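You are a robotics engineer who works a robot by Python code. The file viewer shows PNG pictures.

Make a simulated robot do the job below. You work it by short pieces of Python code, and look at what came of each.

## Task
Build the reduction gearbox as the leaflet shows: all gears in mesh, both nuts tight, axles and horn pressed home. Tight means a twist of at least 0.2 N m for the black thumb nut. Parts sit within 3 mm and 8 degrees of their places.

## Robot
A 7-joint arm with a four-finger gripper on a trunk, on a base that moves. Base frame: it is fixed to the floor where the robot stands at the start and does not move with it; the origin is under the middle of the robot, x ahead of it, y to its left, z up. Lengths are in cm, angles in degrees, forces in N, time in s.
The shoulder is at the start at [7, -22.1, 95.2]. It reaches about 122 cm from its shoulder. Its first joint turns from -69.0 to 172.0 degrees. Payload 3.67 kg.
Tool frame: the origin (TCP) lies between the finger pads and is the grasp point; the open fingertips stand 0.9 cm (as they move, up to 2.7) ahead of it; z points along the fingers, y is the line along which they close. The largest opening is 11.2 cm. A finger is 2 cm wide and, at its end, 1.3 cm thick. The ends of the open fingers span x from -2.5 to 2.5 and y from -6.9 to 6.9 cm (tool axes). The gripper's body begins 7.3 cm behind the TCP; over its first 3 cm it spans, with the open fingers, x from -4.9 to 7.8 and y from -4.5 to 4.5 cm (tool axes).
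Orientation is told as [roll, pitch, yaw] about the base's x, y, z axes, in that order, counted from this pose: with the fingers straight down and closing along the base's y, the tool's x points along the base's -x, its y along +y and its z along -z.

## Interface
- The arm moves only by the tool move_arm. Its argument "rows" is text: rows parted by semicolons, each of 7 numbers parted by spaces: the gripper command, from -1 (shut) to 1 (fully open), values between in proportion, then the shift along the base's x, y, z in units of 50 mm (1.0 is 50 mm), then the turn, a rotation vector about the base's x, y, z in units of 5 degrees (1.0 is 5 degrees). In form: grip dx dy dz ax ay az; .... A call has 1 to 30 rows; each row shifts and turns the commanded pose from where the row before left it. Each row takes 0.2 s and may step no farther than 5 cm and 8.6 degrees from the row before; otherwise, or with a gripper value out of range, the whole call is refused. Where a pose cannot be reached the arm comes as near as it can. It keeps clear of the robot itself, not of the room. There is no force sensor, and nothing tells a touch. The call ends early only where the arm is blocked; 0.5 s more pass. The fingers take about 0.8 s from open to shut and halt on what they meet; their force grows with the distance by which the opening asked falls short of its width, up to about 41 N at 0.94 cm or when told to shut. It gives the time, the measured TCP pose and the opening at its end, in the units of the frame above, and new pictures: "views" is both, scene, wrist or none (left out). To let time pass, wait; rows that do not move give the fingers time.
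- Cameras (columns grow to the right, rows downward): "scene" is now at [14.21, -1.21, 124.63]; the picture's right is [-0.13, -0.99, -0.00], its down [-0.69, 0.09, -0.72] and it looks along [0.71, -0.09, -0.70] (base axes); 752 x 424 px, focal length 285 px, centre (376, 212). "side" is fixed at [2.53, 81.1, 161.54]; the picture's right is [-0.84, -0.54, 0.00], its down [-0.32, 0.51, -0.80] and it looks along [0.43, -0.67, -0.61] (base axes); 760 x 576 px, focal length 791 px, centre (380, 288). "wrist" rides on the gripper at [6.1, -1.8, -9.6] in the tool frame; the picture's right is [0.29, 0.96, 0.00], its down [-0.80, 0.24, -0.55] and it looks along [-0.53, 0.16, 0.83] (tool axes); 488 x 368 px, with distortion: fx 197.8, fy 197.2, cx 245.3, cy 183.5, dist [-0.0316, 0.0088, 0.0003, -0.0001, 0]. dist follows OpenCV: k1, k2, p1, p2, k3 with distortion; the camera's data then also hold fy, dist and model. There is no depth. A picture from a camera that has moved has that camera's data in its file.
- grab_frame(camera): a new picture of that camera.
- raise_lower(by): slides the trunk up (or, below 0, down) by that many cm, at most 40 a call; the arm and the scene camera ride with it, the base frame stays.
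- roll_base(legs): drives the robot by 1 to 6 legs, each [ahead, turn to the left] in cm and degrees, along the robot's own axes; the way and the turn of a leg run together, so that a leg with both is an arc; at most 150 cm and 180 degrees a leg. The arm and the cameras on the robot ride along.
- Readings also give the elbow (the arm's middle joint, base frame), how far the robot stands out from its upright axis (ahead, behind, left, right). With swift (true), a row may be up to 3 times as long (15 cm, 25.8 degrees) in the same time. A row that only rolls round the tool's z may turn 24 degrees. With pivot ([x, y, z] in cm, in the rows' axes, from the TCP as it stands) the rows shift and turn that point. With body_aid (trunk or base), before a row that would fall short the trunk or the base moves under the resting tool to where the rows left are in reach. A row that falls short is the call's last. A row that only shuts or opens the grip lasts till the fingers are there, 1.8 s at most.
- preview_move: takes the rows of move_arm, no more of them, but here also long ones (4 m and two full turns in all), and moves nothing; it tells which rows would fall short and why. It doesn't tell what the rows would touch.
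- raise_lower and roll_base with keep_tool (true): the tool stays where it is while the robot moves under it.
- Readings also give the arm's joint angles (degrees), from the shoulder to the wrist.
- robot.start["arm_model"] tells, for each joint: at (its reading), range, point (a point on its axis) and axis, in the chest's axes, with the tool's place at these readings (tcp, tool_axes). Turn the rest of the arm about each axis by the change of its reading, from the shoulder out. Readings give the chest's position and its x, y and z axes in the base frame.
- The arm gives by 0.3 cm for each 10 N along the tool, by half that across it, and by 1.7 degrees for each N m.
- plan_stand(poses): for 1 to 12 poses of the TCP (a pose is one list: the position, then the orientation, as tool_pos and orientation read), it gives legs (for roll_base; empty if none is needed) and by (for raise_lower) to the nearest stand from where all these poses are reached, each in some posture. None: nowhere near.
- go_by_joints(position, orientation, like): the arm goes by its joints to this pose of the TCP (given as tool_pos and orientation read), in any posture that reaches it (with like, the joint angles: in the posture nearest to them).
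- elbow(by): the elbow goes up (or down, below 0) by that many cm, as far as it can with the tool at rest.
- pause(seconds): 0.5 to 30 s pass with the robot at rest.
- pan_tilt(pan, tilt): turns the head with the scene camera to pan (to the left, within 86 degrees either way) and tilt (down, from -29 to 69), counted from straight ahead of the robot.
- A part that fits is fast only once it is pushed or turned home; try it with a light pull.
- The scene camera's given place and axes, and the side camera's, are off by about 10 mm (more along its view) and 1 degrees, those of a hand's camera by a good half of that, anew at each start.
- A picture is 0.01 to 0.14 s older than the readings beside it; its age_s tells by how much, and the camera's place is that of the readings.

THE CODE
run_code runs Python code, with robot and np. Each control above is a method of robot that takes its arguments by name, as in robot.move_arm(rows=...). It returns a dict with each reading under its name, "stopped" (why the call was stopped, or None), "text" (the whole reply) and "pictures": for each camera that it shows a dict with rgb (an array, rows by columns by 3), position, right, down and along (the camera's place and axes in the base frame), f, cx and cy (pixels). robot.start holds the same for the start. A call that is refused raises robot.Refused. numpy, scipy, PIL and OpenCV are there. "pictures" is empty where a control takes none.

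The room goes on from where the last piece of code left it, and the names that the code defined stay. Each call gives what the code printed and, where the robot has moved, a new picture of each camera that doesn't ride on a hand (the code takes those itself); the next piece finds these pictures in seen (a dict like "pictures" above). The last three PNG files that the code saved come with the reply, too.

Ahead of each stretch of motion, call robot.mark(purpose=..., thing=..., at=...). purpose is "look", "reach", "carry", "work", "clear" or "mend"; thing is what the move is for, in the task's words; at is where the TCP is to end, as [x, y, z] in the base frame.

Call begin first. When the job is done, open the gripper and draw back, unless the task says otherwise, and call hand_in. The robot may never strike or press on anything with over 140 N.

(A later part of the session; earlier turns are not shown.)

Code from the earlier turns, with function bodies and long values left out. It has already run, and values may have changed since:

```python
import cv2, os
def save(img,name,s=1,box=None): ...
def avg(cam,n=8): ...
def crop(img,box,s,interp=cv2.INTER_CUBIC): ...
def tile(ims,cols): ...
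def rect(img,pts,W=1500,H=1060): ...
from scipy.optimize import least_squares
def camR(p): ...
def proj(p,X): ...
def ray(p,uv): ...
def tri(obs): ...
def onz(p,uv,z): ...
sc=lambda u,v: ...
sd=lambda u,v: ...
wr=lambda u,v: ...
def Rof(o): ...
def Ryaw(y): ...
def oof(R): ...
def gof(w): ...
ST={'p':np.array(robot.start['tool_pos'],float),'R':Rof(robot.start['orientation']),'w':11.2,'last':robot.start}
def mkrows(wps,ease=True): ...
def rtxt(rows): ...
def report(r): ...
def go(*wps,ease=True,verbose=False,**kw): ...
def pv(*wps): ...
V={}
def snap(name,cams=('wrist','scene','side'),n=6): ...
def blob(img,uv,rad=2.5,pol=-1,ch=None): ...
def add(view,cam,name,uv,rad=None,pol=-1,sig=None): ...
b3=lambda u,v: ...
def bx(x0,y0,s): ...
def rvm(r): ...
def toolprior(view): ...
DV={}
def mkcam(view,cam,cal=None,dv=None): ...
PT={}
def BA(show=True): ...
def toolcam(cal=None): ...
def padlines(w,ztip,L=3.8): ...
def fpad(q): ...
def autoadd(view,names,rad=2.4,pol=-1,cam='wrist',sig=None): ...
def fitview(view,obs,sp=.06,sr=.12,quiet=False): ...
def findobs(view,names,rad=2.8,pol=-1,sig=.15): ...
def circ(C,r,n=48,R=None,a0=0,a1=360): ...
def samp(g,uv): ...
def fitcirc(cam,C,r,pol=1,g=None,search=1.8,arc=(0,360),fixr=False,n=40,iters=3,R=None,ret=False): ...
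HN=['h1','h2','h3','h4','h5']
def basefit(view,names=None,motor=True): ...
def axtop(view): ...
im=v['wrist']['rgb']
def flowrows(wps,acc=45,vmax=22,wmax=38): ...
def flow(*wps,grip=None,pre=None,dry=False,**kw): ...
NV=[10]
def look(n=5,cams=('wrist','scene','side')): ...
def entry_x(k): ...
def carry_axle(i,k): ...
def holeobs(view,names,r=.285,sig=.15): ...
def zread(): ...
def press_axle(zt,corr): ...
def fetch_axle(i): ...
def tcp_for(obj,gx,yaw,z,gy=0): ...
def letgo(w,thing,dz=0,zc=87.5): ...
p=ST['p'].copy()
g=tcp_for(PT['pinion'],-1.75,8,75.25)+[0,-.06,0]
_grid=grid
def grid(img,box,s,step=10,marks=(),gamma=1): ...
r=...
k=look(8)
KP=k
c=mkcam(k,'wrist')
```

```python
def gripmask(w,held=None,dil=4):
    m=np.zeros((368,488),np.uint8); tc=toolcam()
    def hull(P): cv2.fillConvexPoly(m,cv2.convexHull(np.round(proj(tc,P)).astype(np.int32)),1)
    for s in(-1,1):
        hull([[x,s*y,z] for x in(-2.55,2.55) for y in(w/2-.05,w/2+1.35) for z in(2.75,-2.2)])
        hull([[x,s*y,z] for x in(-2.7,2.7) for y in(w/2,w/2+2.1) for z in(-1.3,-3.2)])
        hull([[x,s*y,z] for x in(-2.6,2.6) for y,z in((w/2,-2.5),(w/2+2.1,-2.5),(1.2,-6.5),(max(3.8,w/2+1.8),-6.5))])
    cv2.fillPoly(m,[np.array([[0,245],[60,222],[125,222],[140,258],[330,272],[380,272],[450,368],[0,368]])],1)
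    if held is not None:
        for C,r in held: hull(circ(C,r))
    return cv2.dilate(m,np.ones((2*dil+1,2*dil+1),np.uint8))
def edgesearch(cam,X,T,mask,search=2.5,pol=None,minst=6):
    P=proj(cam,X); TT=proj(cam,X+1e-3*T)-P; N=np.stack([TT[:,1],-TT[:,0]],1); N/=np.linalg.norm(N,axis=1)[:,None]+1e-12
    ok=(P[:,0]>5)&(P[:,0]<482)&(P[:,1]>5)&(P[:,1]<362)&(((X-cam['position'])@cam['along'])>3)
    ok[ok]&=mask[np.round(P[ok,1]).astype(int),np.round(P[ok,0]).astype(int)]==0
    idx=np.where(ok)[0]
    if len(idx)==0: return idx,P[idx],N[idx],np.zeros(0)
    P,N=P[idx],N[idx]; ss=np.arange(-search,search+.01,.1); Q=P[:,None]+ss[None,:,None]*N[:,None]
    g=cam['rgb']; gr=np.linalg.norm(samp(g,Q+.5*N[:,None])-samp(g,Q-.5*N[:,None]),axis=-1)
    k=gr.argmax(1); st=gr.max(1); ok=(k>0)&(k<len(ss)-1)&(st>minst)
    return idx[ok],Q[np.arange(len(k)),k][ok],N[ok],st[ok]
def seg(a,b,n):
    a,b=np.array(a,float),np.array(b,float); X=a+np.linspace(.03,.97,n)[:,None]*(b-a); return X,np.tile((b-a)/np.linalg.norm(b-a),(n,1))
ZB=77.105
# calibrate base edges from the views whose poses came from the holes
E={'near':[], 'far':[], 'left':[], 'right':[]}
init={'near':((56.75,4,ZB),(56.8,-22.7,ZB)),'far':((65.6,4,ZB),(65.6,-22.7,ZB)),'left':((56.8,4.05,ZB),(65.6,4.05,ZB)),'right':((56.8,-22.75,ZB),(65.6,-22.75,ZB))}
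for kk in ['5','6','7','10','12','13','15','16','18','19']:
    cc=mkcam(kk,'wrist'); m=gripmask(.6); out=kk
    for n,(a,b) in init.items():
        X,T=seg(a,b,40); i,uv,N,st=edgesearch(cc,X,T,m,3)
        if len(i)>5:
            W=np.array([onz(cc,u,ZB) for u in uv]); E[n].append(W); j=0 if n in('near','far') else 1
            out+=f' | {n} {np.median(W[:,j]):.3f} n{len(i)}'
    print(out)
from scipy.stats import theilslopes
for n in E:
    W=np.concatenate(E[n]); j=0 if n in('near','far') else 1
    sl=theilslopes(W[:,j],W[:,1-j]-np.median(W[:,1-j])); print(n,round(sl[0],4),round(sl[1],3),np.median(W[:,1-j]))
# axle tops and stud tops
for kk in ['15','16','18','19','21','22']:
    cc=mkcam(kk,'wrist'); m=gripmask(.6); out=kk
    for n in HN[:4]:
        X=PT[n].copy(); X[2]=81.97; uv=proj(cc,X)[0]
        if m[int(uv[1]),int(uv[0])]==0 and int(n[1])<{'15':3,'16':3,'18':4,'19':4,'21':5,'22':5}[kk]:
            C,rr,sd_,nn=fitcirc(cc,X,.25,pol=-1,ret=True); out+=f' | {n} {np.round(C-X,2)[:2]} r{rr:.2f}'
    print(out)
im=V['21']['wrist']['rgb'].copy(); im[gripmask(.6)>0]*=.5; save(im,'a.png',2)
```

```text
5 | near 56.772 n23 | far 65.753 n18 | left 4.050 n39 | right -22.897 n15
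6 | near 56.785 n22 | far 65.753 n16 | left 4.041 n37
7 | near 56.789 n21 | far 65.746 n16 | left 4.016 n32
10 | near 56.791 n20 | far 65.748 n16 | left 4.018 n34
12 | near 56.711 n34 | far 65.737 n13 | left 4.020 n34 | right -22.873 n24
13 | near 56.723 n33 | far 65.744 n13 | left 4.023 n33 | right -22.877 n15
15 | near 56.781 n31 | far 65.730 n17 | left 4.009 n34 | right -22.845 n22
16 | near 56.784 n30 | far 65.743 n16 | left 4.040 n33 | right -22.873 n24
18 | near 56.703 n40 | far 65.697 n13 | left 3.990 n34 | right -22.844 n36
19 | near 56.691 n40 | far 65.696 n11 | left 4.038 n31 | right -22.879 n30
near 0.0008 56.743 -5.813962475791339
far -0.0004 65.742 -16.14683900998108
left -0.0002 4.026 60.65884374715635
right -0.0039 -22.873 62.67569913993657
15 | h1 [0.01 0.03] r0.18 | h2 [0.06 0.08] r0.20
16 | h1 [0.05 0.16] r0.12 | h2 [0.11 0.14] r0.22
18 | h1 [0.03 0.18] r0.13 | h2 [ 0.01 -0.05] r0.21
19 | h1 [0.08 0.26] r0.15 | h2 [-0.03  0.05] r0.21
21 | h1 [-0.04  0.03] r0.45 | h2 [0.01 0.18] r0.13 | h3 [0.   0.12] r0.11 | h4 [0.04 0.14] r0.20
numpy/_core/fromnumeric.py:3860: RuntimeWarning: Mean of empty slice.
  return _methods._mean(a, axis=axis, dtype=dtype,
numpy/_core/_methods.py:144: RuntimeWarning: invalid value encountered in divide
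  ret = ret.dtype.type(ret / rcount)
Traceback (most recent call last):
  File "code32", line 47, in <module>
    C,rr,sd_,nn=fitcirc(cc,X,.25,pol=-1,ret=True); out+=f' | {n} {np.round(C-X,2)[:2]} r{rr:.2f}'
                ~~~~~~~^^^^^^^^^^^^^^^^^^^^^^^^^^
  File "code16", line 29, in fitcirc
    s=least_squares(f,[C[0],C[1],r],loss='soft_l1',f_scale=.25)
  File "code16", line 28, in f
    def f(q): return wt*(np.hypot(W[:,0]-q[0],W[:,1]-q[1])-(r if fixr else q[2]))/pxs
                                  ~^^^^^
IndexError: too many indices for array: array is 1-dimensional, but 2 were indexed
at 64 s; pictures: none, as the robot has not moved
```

```python
XN,XF,YL,YR=56.755,65.755,4.026,-22.873
def base_edges():
    S=[seg((XN,YL,ZB),(XN,YR,ZB),60),seg((XF,YL,ZB),(XF,YR,ZB),60),seg((XN,YL,ZB),(XF,YL,ZB),25),seg((XN,YR,ZB),(XF,YR,ZB),25)]
    return np.concatenate([s[0] for s in S]),np.concatenate([s[1] for s in S])
AXR=.26
def axle_edges(cam,zlow):
    Xs=[];Ts=[]
    for n,z0 in zlow.items():
        h=PT[n]; d=h[:2]-cam['position'][:2]; 
        if np.linalg.norm(d)<1: continue
        t=np.array([-d[1],d[0]])/np.linalg.norm(d)
        for s in(-1,1):
            q=h[:2]+s*AXR*t; X,T=seg((*q,z0+.2),(*q,81.6),max(3,int((81.6-z0)*3))); Xs.append(X); Ts.append(T)
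    return (np.concatenate(Xs),np.concatenate(Ts)) if Xs else (np.zeros((0,3)),np.zeros((0,3)))
def locate(k,w,held=None,zlow=None,pts=(),show=None,occ=()):
    m=gripmask(w,held); DV[k]=np.zeros(6)
    for it,srch in enumerate((3,2,1.5)):
        cam=mkcam(k,'wrist'); mm=m.copy()
        for C,r in occ: 
            q=proj(cam,circ(C,r))
            if np.abs(q).max()<2000: cv2.fillConvexPoly(mm,cv2.convexHull(np.round(q).astype(np.int32)),1)
        X,T=base_edges(); sg=np.full(len(X),.6)
        i,uv,N,st=edgesearch(cam,X,T,mm,srch); X=X[i]; sg=sg[i]
        if zlow:
            X2,T2=axle_edges(cam,zlow); i2,uv2,N2,st2=edgesearch(cam,X2,T2,m,min(srch,2.2))
            X=np.r_[X,X2[i2]]; uv=np.r_[uv,uv2]; N=np.r_[N,N2]; sg=np.r_[sg,np.full(len(i2),.8)]
        def f(q):
            cq=mkcam(k,'wrist',dv=q); r=[((proj(cq,X)-uv)*N).sum(1)/sg,q[:3]/.06,q[3:]/.1]
            for P_,u_,s_ in pts: r.append((proj(cq,P_)[0]-u_)/s_)
            return np.concatenate(r)
        s=least_squares(f,DV[k],loss='soft_l1',f_scale=1); DV[k]=s.x
    cam=mkcam(k,'wrist'); pt,Rt=cam['tool']; e=((proj(cam,X)-uv)*N).sum(1)
    print('locate',k,'n',len(X),'mad',np.round(np.median(abs(e)),2),'dv',np.round(s.x,2),'tool',np.round(pt,3),np.round(oof(Rt),2),'tool-cmd',np.round(pt-V[k]['cmd'][0],3))
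    if show: save(grid(cam['rgb'],(0,0,488,300),3,step=20,marks=list(uv)),show)
    return cam
for kk,h,zl in [('10','h1',{}),('13','h2',{}),('16','h3',{'h1':ZB,'h2':ZB}),('19','h4',{'h1':ZB,'h2':ZB,'h3':ZB}),('22','h5',{n:ZB for n in HN[:4]})]:
    old=DV[kk].copy(); pt,Rt=mkcam(kk,'wrist')['tool']; a=Rt.T@(PT[h]-pt)
    cc=locate(kk,.6,zlow=zl,show='a.png'); pt,Rt=cc['tool']; print('   ',np.round(a,3),np.round(Rt.T@(PT[h]-pt),3)); DV[kk]=old
# pinion in hand
c=mkcam(KP,'wrist')
o=[]
for n in ('blue','purple'):
    C,rr,sd_,nn=fitcirc(c,PT[n],.3,ret=True,search=2.5); print(n,C-PT[n],rr,sd_,nn); o.append((PT[n],proj(c,C)[0],.6))
c=fitview(KP,o); pt,Rt=c['tool']
C,rr,sd_,nn=fitcirc(c,PT['pinion'],.3,ret=True); print('hole',Rt.T@(C-pt),rr,sd_,nn)
C2,rr2,sd_,nn=fitcirc(c,PT['pinion'],.68,pol=-1,ret=True,arc=(-50,50),fixr=True,n=20); print('hub far edge',Rt.T@(C2-pt),rr2,sd_,nn)
c0=mkcam(str(int(KP)-1),'wrist'); p0,R0_=c0['tool']
C3,rr3,sd_,nn=fitcirc(c0,PT['pinion'],.68,pol=-1,ret=True); print('hub before',C3,rr3,sd_,nn); C3,rr3,sd_,nn=fitcirc(c0,PT['pinion'],.3,ret=True); print('hole before',C3,rr3,sd_,nn,'now',C)
```

```text
locate 10 n 75 mad 0.09 dv [-0.    0.02  0.09 -0.01 -0.    0.03] tool [63.803 -3.956 82.706] [-0.14  0.2  -0.06] tool-cmd [ 0.005  0.074 -0.194]
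    [ 1.758 -0.011  5.562] [1.727e+00 4.000e-03 5.603e+00]
locate 13 n 96 mad 0.1 dv [-0.02  0.06 -0.01  0.04  0.01 -0.03] tool [62.284 -6.708 82.563] [ 0.2   0.23 -0.02] tool-cmd [ 0.02   0.071 -0.166]
    [ 1.768 -0.016  5.473] [ 1.802 -0.02   5.463]
locate 16 n 152 mad 0.21 dv [-0.09 -0.02  0.05  0.08  0.05  0.02] tool [63.716 -9.709 82.695] [0.07 0.46 0.12] tool-cmd [-0.058  0.067 -0.162]
    [ 1.629 -0.011  5.603] [1.608 0.    5.606]
locate 19 n 163 mad 0.19 dv [-0.02  0.07  0.06 -0.06  0.03 -0.  ] tool [ 62.336 -12.876  82.557] [-0.26  0.43  0.27] tool-cmd [ 0.017  0.114 -0.155]
    [ 1.766 -0.011  5.464] [ 1.823 -0.031  5.461]
locate 22 n 217 mad 0.3 dv [-0.03  0.06  0.09  0.1   0.2  -0.05] tool [ 63.882 -16.296  82.608] [ 0.28  0.33 -0.  ] tool-cmd [-0.073  0.09  -0.117]
    [1.811e+00 5.000e-03 5.500e+00] [1.782e+00 3.000e-03 5.518e+00]
blue [-0.03151696  0.03445633  0.        ] 0.27874806140045433 0.060926193477374324 40
purple [-0.0710232  -0.04853448  0.        ] 0.27689090670876737 0.09554494698016312 40
view 24 dv [-0.   -0.    0.03 -0.   -0.02  0.01] res [[-0.15, -0.03], [0.19, 0.19]] tool [52.343 20.704 75.506] [ 0.2  -0.19  7.8 ] tool-cmd [ 0.022  0.118 -0.044]
hole [-1.80460242 -0.00373443  1.89934211] 0.3131079339029842 0.5707027306177929 32
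hub far edge [-1.78565747 -0.04164713  1.89914806] 0.68 0.6248680800325391 20
hub before [54.09689335 21.02750855 73.61238299] 0.68057857039676 0.2834663627330469 39
hole before [54.09177535 21.03918517 73.61238299] 0.314507521548469 0.12127377438403614 40 now [54.13626408 20.95285826 73.61238299]
at 64 s; pictures: a.png
```

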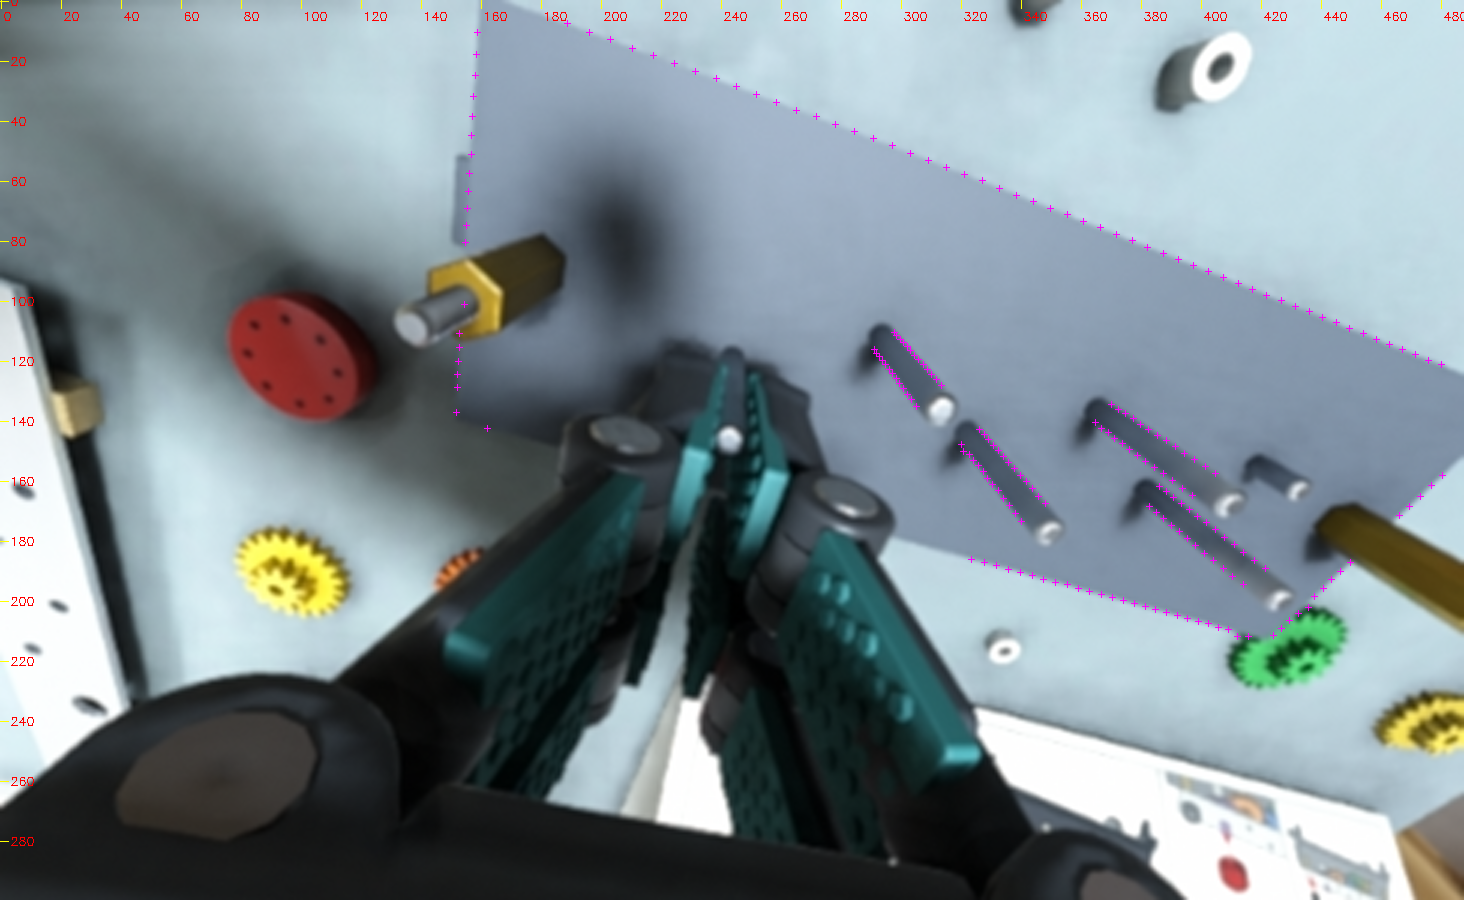

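```python
PT['motor']=np.array([60.475,-1.42,78.62])
HELD=dict(g=np.array([-1.79,-.01]),zb=3.72,r=1.25)
BIAS=np.array([-.02,.075,0])
def carry_to(target,yaw,ztop,thing,zseat,via=(),gap=.35,zc=None,lift=3):
    g=HELD['g']; tgt=tcp_for(target,g[0],yaw,ztop+gap+HELD['zb'],g[1])-BIAS; p=ST['p'].copy()
    zc=zc or 84.2+HELD['zb']
    robot.mark(purpose='carry',thing=thing,at=[tgt[0],tgt[1],zseat+HELD['zb']])
    d=(tgt-p)[:2]; L=np.linalg.norm(d)
    wps=[dict(p=p+[0,0,lift],v=10,r=1.5)]+(list(via) or [dict(p=[*(p[:2]+d*min(.3,4/L)),zc+.3],r=4,yaw=ST['yaw']+(yaw-ST['yaw'])*.3)])
    wps+=[dict(p=[tgt[0],tgt[1],zc+.3],yaw=yaw,r=min(2.,max(.8,zc+.3-tgt[2]-.5))),dict(p=tgt,v=9)]
    flow(*wps)
def check(target,zlow,occ=(),extra=()):
    k=look(6); g=HELD['g']; w=ST['last']['opening']
    held=[(np.array([g[0],g[1],z]),HELD['r']+.1) for z in (HELD['zb'],HELD['zb']-HELD.get('h',1.8))]
    c=locate(k,w,held,zlow,show='a.png',occ=occ); pt,Rt=c['tool']
    B=pt+Rt@np.array([g[0],g[1],HELD['zb']]); corr=np.array(target[:2])-B[:2]
    print('part bottom',np.round(B,3),'corr',np.round(corr,3))
    return k,c,corr,B
carry_to(PT['motor'],8,78.62,'pinion',ZB)
ZL={n:ZB for n in HN}
k,c,corr,B=check(PT['motor'],ZL)
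mk=[proj(c,circ([*PT['motor'][:2],ZB],.26)),proj(c,circ(PT['motor'],.26)),proj(c,circ(B,1.2)),proj(c,circ(B+[0,0,1.82],.31))]
save(tile([grid(c['rgb'],(195,135,265,210),11,marks=mk,gamma=.7),grid(c['rgb'],(195,135,265,210),11,gamma=.7)],2),'b.png')
```

```text
t=66.8 pos=[58.83, -1.72, 82.8] ori=[0.1, -0.1, 7.9] open=1.35 | meas-cmd=[0.11 0.01 0.11] drot=[ 0.11 -0.09 -0.1 ] stopped=None q=[108.6, 34.7, 81.2, 119.9, 104.2, 84.2, -104.6]
locate 25 n 104 mad 0.35 dv [-0.05  0.02  0.02 -0.06 -0.08  0.02] tool [58.788 -1.689 82.808] [ 0.   -0.13  7.9 ] tool-cmd [0.067 0.045 0.118]
part bottom [60.571 -1.452 79.091] corr [-0.096  0.032]
at 67 s; pictures: scene, side, a.png, b.png
```

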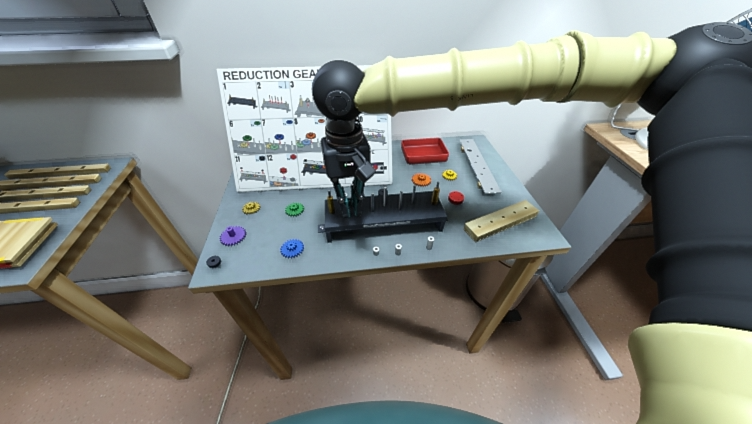

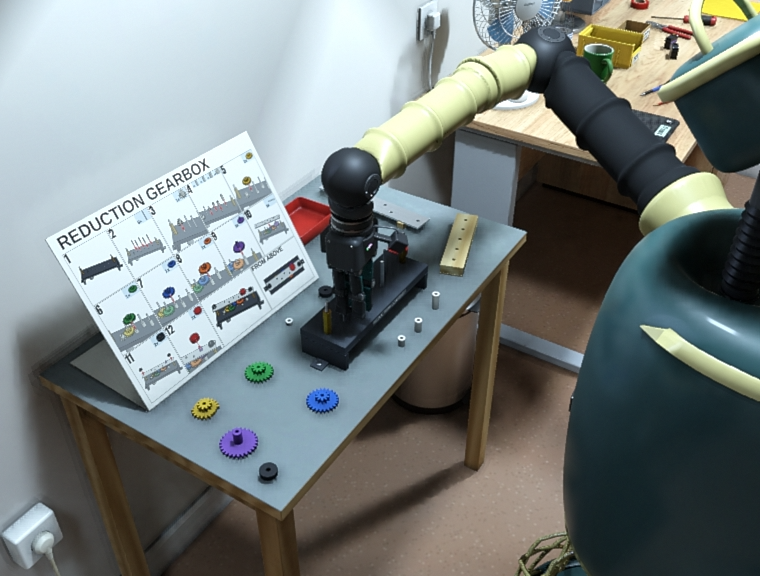

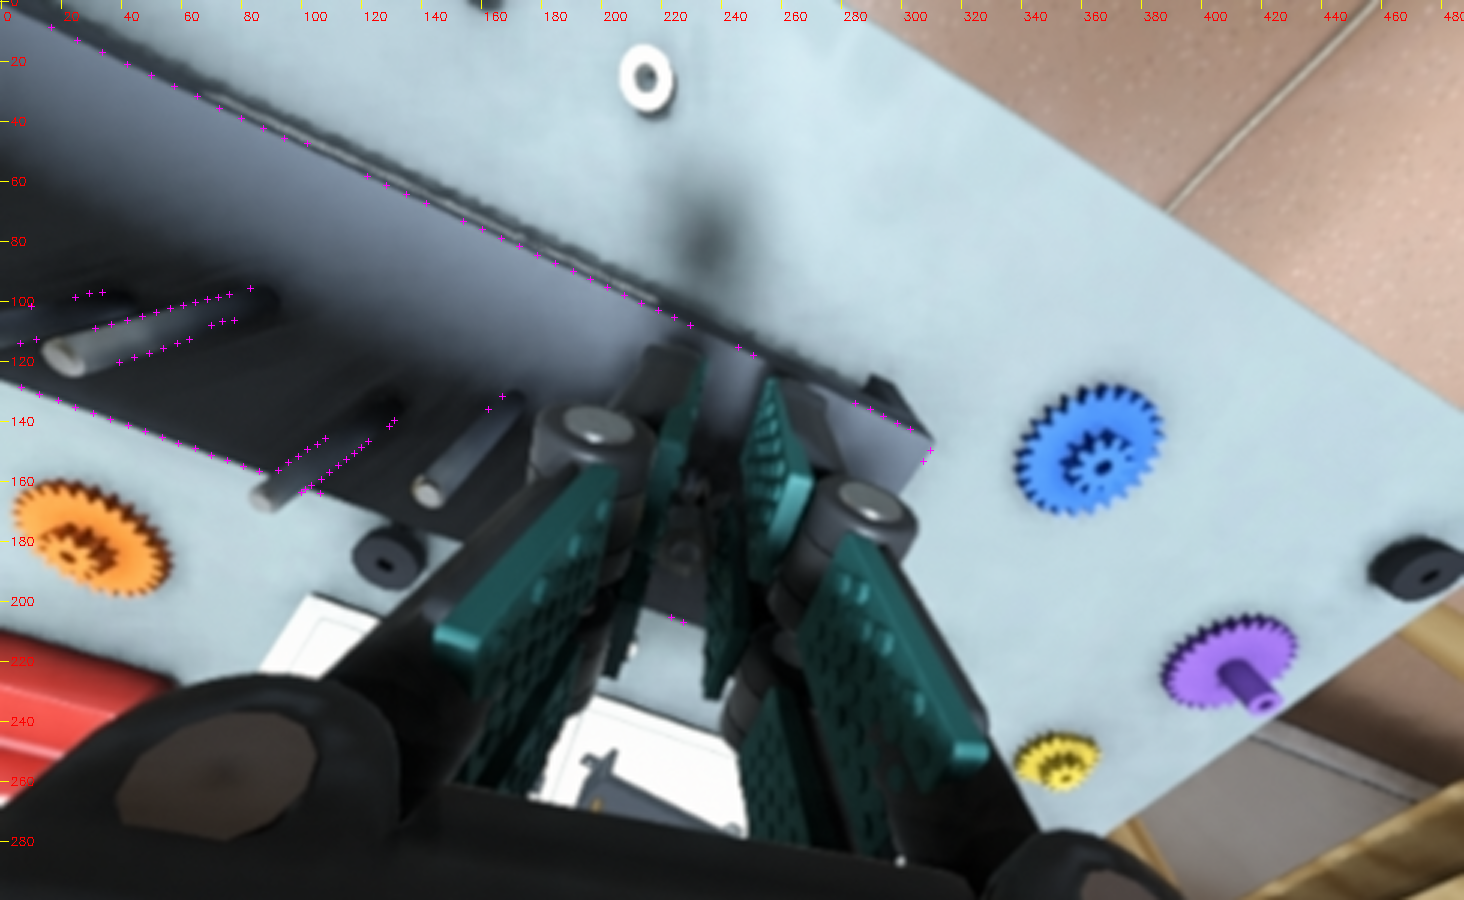

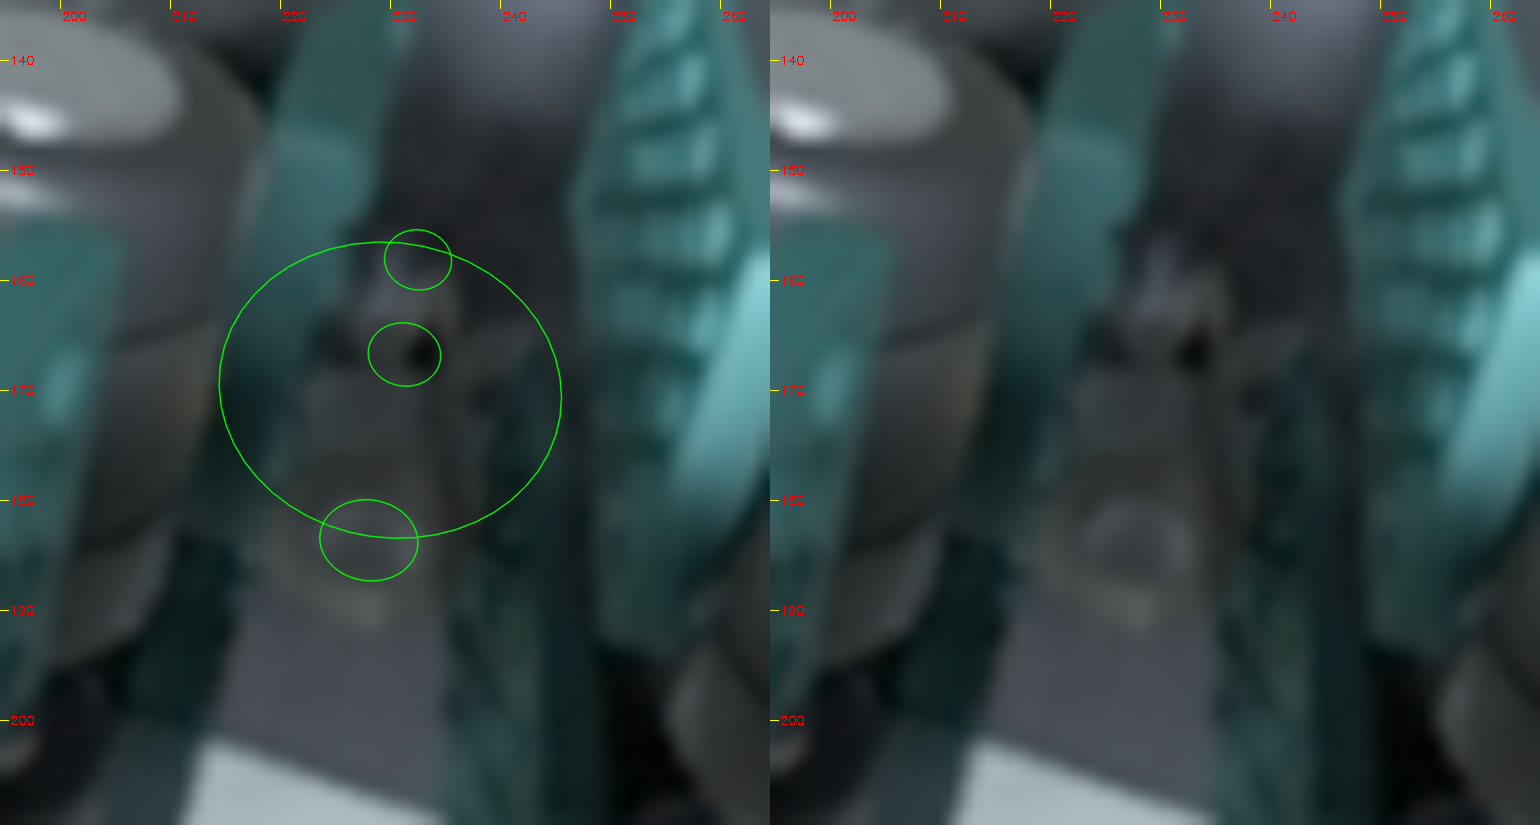

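```python
def lower(corr,B,ztop,zseat,probe=.6,push=.12,v=4,final=True):
    """B: measured part bottom. enters by probe, checks give, then goes to the seat"""
    p=ST['p'].copy(); p[:2]+=corr; off=p[2]-B[2]
    z0=V[str(NV[0])]['cmd'][0][2]; ztool0=mkcam(str(NV[0]),'wrist')['tool'][0][2]; b=ztool0-z0
    go(dict(p=p-[0,0,.05],v=2),dict(p=[p[0],p[1],ztop-probe+off],v=2.5),ease=False)
    give=zread()-ST['p'][2]-b
    if give>.27: print('BLOCKED give',give); return False
    if final:
        go(dict(p=[p[0],p[1],zseat-push+off],v=v))
        print('give at seat',round(zread()-ST['p'][2]-b,2),'part bottom z',round(zread()-HELD['zb'],2))
    return True
print(lower(corr,B,78.62,ZB,push=.25))
k,c,corr,B=check(PT['motor'],ZL)
save(tile([grid(c['rgb'],(195,135,265,210),11,gamma=.6),grid(V[k]['scene']['rgb'],(325,180,375,230),15,gamma=.6)],2),'b.png')
```

```text
t=67.9 pos=[58.77, -1.68, 81.73] ori=[0.1, 0.0, 7.9] open=1.35 | meas-cmd=[0.14 0.02 0.11] drot=[ 0.1   0.01 -0.1 ] stopped=None q=[108.1, 34.6, 80.7, 120.2, 103.4, 83.6, -104.2]
t=68.9 pos=[58.7, -1.62, 80.65] ori=[0.2, -0.2, 7.9] open=1.35 | meas-cmd=[0.07 0.08 0.2 ] drot=[ 0.23 -0.17 -0.1 ] stopped=None q=[107.5, 34.7, 80.0, 120.5, 102.3, 82.8, -104.0]
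give at seat 0.08 part bottom z 76.93
True
locate 26 n 68 mad 0.46 dv [-0.04 -0.05  0.05 -0.06 -0.02  0.04] tool [58.662 -1.696 80.705] [ 0.13 -0.19  7.96] tool-cmd [0.037 0.006 0.252]
part bottom [60.447 -1.448 76.991] corr [0.028 0.028]
at 69 s; pictures: scene, side, a.png, b.png
```

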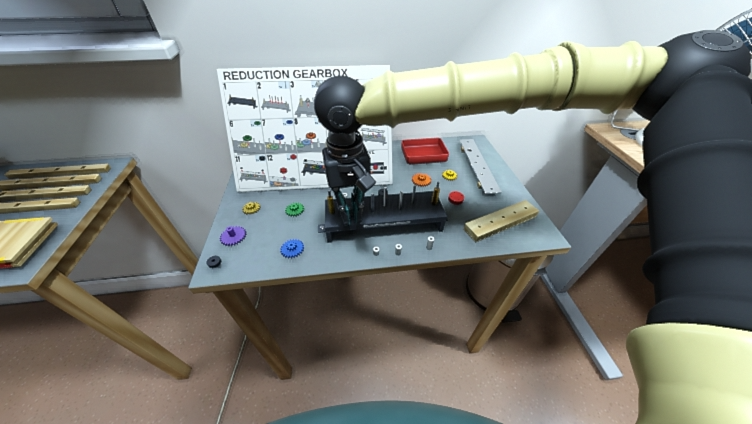

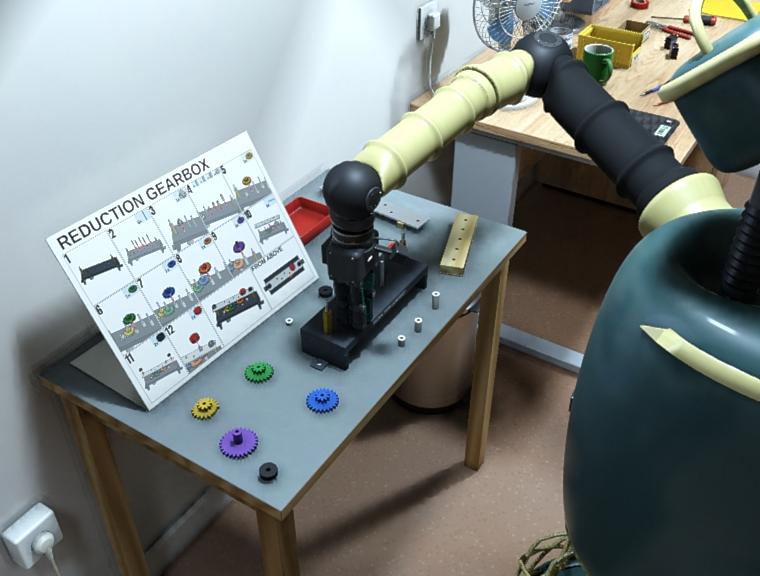

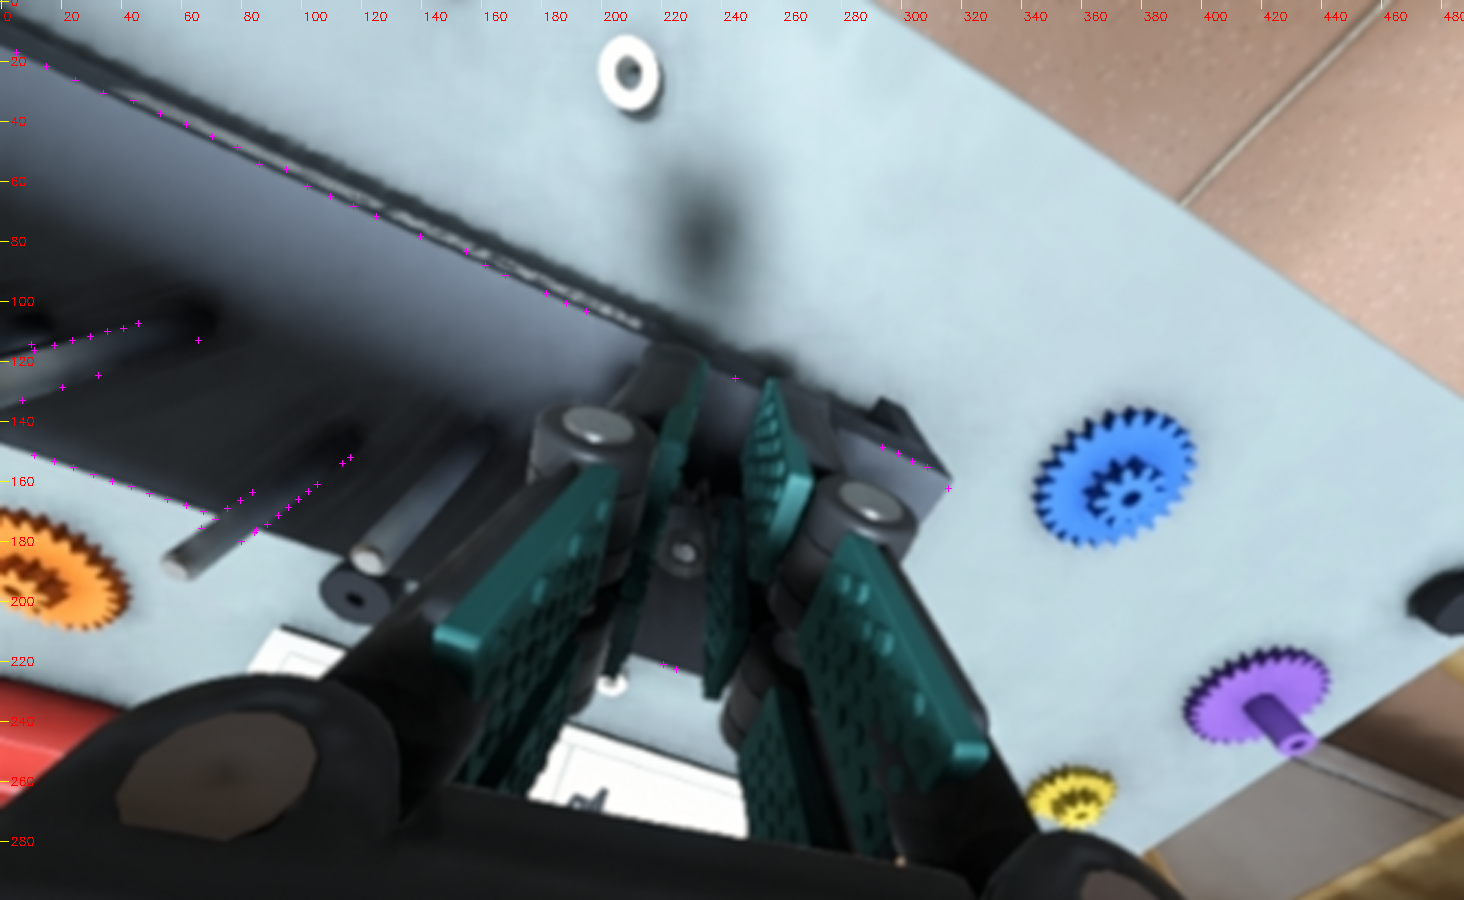

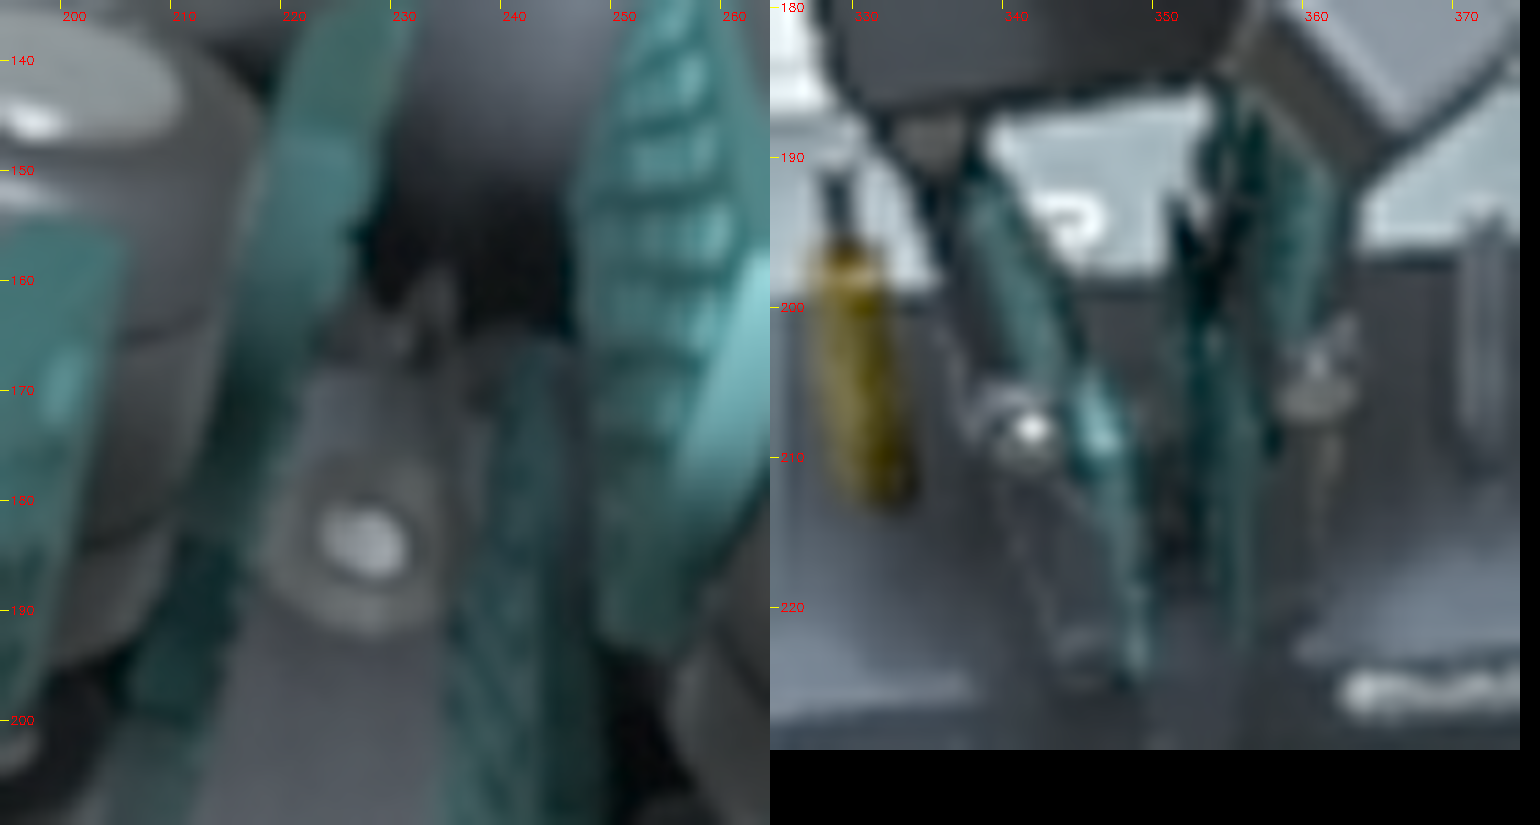

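```python
robot.mark(purpose='work',thing='pinion',at=list(ST['p']))
go(dict(p=ST['p']-[0,0,.55],v=2),ease=False)
k,c,corr,B=check(PT['motor'],ZL)
save(tile([grid(c['rgb'],(195,135,265,210),11,gamma=.6),grid(V[k]['scene']['rgb'],(325,180,375,230),15,gamma=.6)],2),'b.png')
# spacer sizes from earlier views
for kk,n in [('26','sp2'),('25','sp2'),('3','sp4'),('3','sp3'),('3','sp2'),('4','sp4'),('18','sp2'),('21','sp1'),('22','sp1'),('1','sp1')]:
    cc=mkcam(kk,'wrist'); C,rr,sd_,nn=fitcirc(cc,PT[n],.65,pol=-1,ret=True,search=2.5); C2,r2,sd2,nn=fitcirc(cc,PT[n],.3,ret=True); print(kk,n,np.round(C,2),round(rr,2),round(sd_,2),np.round(C2,2),round(r2,2))
```

```text
t=69.5 pos=[58.7, -1.6, 80.63] ori=[0.1, -0.7, 7.6] open=1.35 | meas-cmd=[0.07 0.1  0.73] drot=[ 0.19 -0.68 -0.4 ] stopped=None q=[107.6, 34.6, 79.9, 120.6, 101.9, 82.6, -103.6]
locate 27 n 62 mad 0.27 dv [-0.04 -0.06  0.05 -0.03 -0.02  0.05] tool [58.649 -1.681 80.664] [ 0.02 -0.7   7.71] tool-cmd [0.024 0.021 0.76 ]
part bottom [60.47  -1.443 76.966] corr [0.005 0.023]
26 sp2 [52.53 -6.51 73.5 ] 0.66 0.07 [52.53 -6.51 73.5 ] 0.29
25 sp2 [52.51 -6.48 73.5 ] 0.67 0.08 [52.51 -6.48 73.5 ] 0.29
3 sp4 [ 52.59 -18.39  75.06] 0.67 0.14 [ 52.59 -18.39  75.06] 0.27
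3 sp3 [ 52.03 -11.25  74.3 ] 0.68 0.16 [ 52.02 -11.25  74.3 ] 0.26
3 sp2 [52.51 -6.5  73.5 ] 0.69 0.19 [52.51 -6.5  73.5 ] 0.25
4 sp4 [ 52.57 -18.42  75.06] 0.68 0.15 [ 52.57 -18.42  75.06] 0.27
18 sp2 [52.51 -6.53 73.5 ] 0.67 0.12 [52.51 -6.53 73.5 ] 0.29
21 sp1 [71.99 -0.72 72.69] 0.69 0.18 [71.96 -0.68 72.69] 0.23
22 sp1 [72.02 -0.7  72.69] 0.71 0.22 [72.02 -0.69 72.69] 0.23
1 sp1 [72.   -0.69 72.69] 0.69 0.1 [72.   -0.69 72.69] 0.22
at 70 s; pictures: scene, side, a.png, b.png
```

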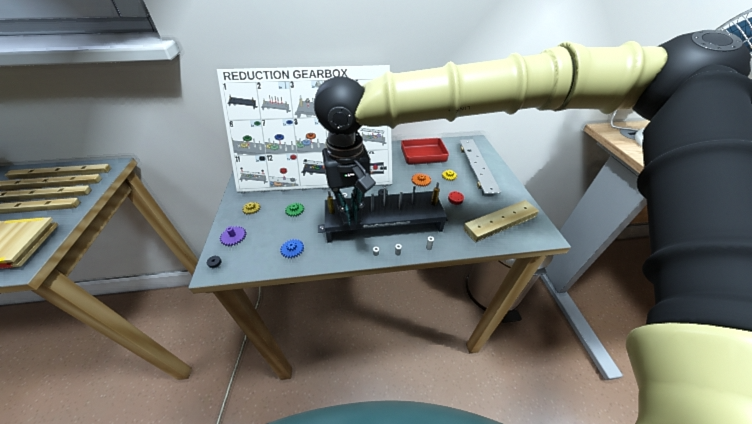

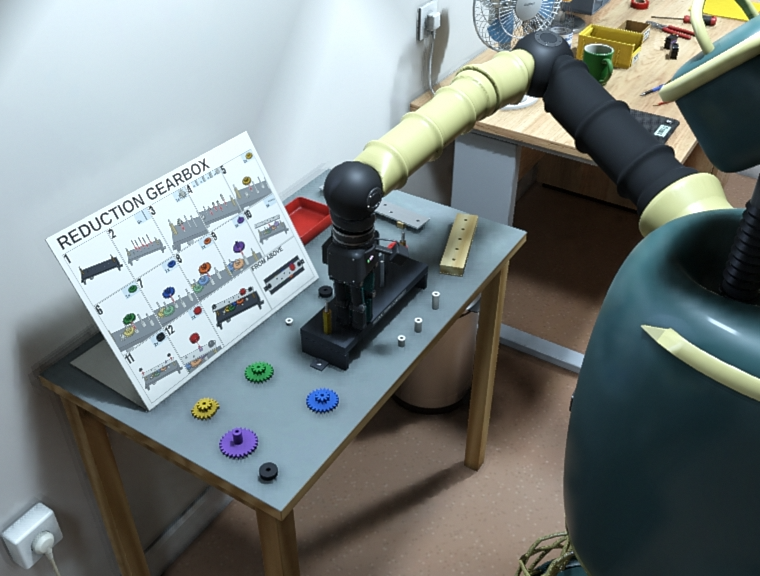

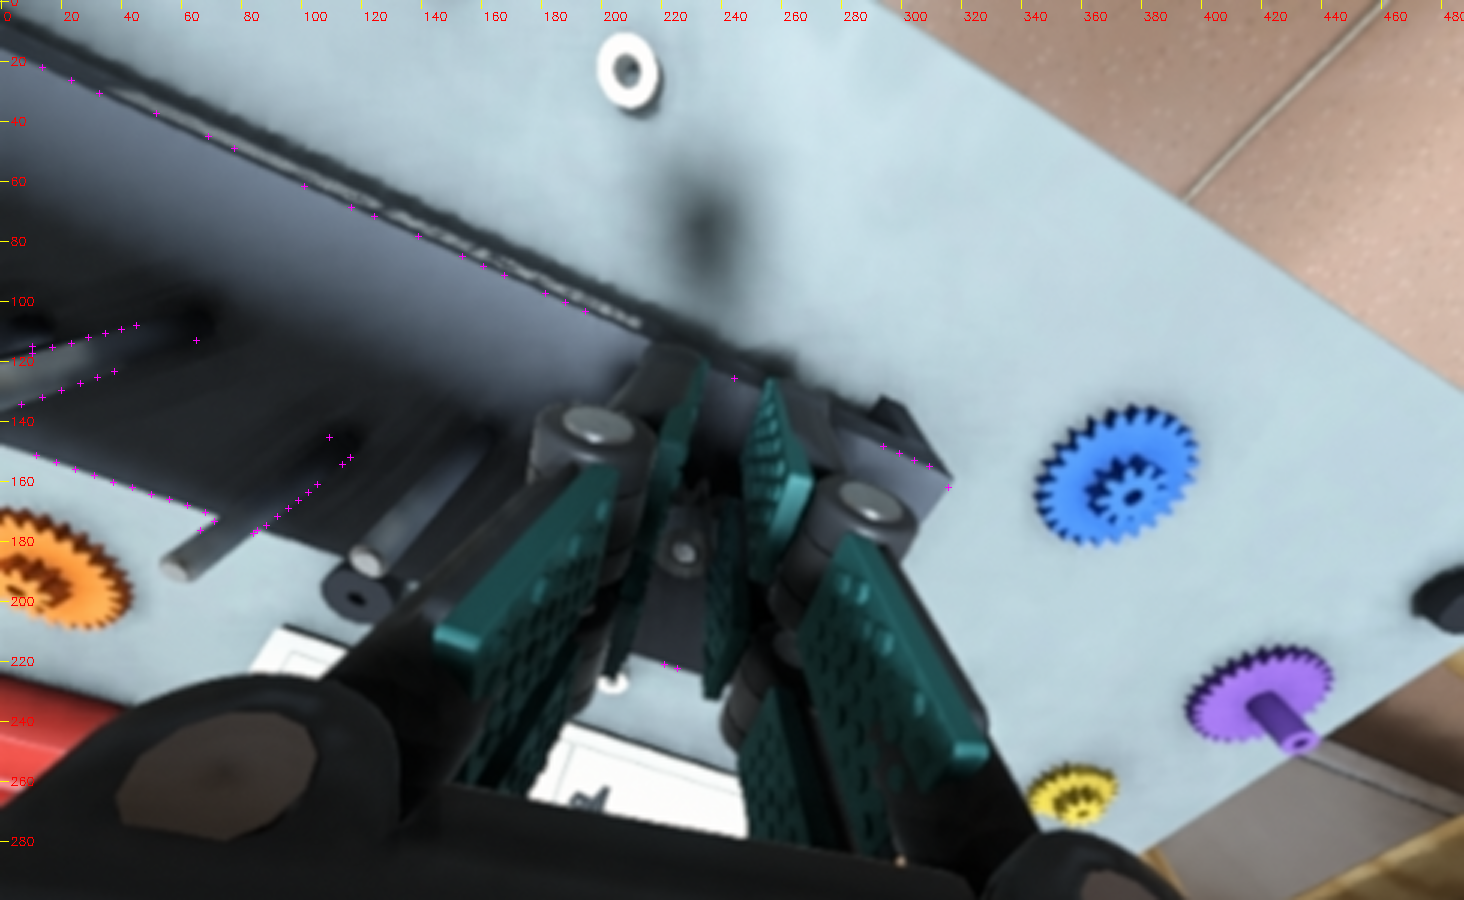

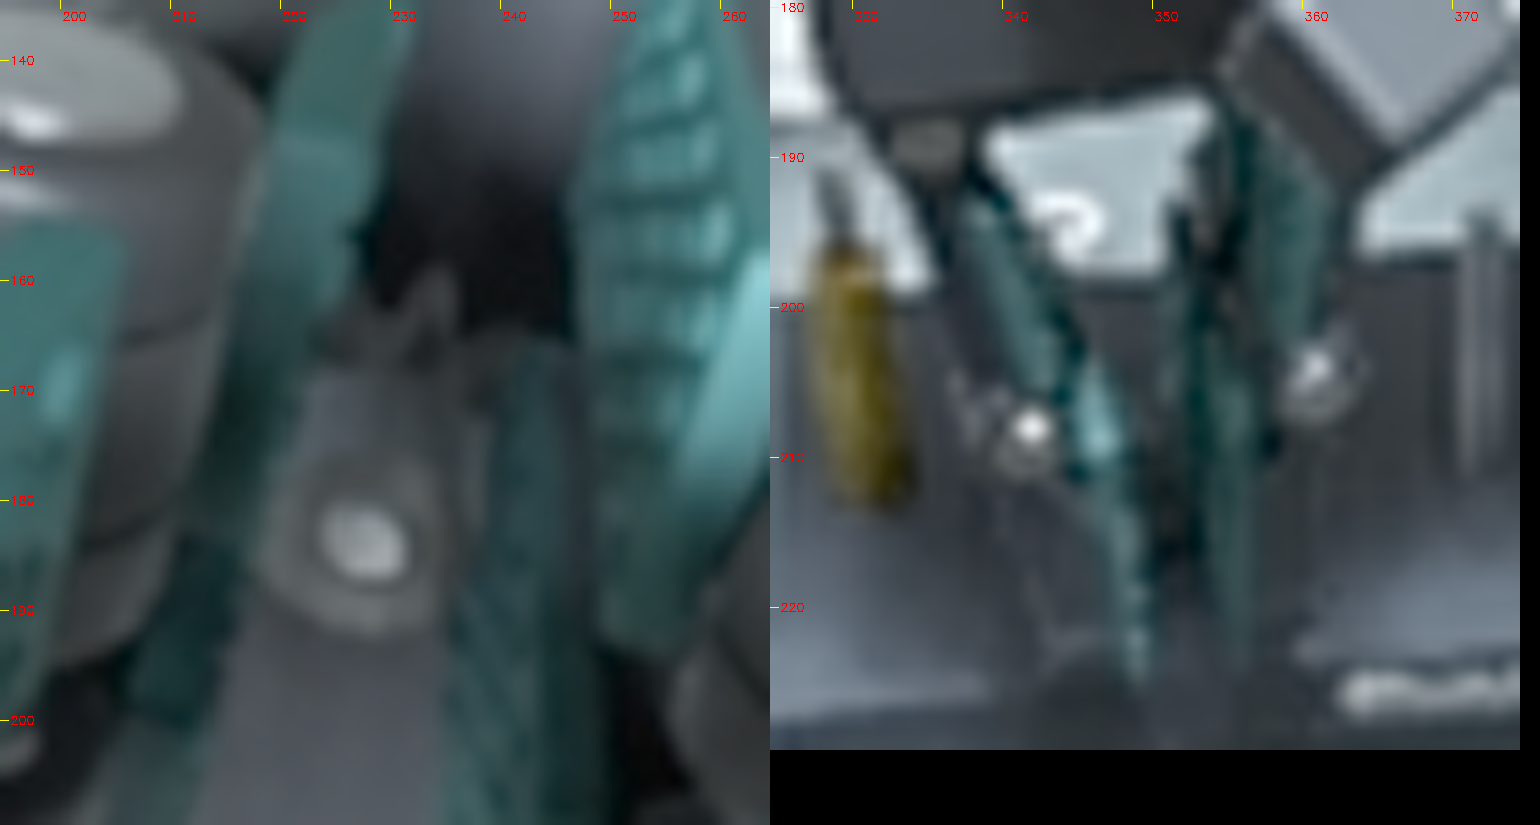

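```python
ZT=71.9
PT['sp1'][:2]=[72.0,-.69]; PT['sp2'][:2]=[52.51,-6.5]; PT['sp3'][:2]=[52.02,-11.25]; PT['sp4'][:2]=[52.58,-18.41]
go(dict(p=ST['p']+[0,0,.7],v=4),ease=False)
letgo(1.95,'pinion')
def fetch(name,thing,gx,yaw,ztip,w,via=None,zc=87.6,wtravel=None,grip=0,tip=2.7):
    p=ST['p'].copy(); g=tcp_for(PT[name],gx,yaw,ztip+tip)-BIAS
    robot.mark(purpose='reach',thing=thing,at=list(g))
    d=(g-p)[:2]; L=np.linalg.norm(d)
    wps=[dict(p=[p[0],p[1],zc],v=14,r=min(2,max(.6,zc-86.3)))]+(via or [])+[dict(p=[g[0],g[1],zc-.3],yaw=yaw,w=wtravel or w,r=min(4,L*.3)),dict(p=g+[0,0,2.5],r=1,v=16),dict(p=g,w=w,v=7)]
    flow(*wps,grip=grip)
    return look(8)
def inhand(k,name,r,pol,zbot,h,marks=(),arc=(0,360),lm=None,rh=.29):
    c=mkcam(k,'wrist')
    if lm: c=lm(k)
    pt,Rt=c['tool']; X0=pt+Rt@(Rt.T@(PT[name]-pt)*[1,0,1]); X0[2]=PT[name][2]
    C,rr,sd_,nn=fitcirc(c,X0,rh,ret=True,search=2.5); a=Rt.T@(C-pt); print('hole',np.round(a,3),round(rr,3),round(sd_,2),nn,'world',np.round(C,2))
    if r:
        C2,r2,sd2,n2=fitcirc(c,C,r,pol=pol,ret=True,arc=arc); a2=Rt.T@(C2-pt); print('rim ',np.round(a2,3),round(r2,3),round(sd2,2),n2)
    u=proj(c,C)[0].astype(int); R_=35 if (r or 0)<1 else 50; s=11 if R_==35 else 8
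    box=(u[0]-R_,u[1]-R_,u[0]+R_,u[1]+R_)
    save(tile([grid(c['rgb'],box,s,marks=[proj(c,circ(C,rr))]+([proj(c,circ(C2,r2))] if r else []),gamma=.7),grid(c['rgb'],box,s,gamma=.7)],2),'b.png')
    save(grid(c['rgb'],(0,0,488,300),3,step=20,marks=[proj(c,PT[n])[0] for n in PT]),'a.png')
    HELD.update(g=a[:2].copy(),zb=pt[2]-zbot,h=h,r=r or 1.2)
    print(HELD)
    return c
k=fetch('sp1','shortest spacer',-1.6,0,ZT+.2,2.4,zc=87.3)
c=inhand(k,'sp1',.66,-1,ZT,.8,lm=lambda k:locate(k,1.3,None,ZL))
```

```text
t=69.9 pos=[58.72, -1.61, 80.64] ori=[0.1, -0.3, 7.9] open=1.35 | meas-cmd=[0.09 0.09 0.04] drot=[ 0.14 -0.28 -0.1 ] stopped=None q=[107.7, 34.7, 79.9, 120.6, 102.3, 82.7, -103.9]
t=73.9 pos=[70.42, -0.69, 74.62] ori=[0.0, 0.1, -0.2] open=1.32 | meas-cmd=[ 0.    0.07 -0.18] drot=[ 0.   0.1 -0.2] stopped=None q=[102.3, 29.9, 76.9, 104.7, 98.7, 80.8, -106.9]
locate 28 n 32 mad 0.1 dv [-0.09  0.02  0.    0.   -0.02  0.01] tool [70.345 -0.705 74.639] [-0.08  0.09 -0.16] tool-cmd [-0.075  0.06  -0.161]
hole [-1.708 -0.024  1.947] 0.21 0.87 37 world [72.05 -0.74 72.69]
rim  [-1.609 -0.009  1.947] 0.659 0.49 26
{'g': array([-1.70793761, -0.02362641]), 'zb': np.float64(2.7390994432018942), 'r': 0.66, 'h': 0.8}
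at 74 s; pictures: scene, side, b.png, a.png
```

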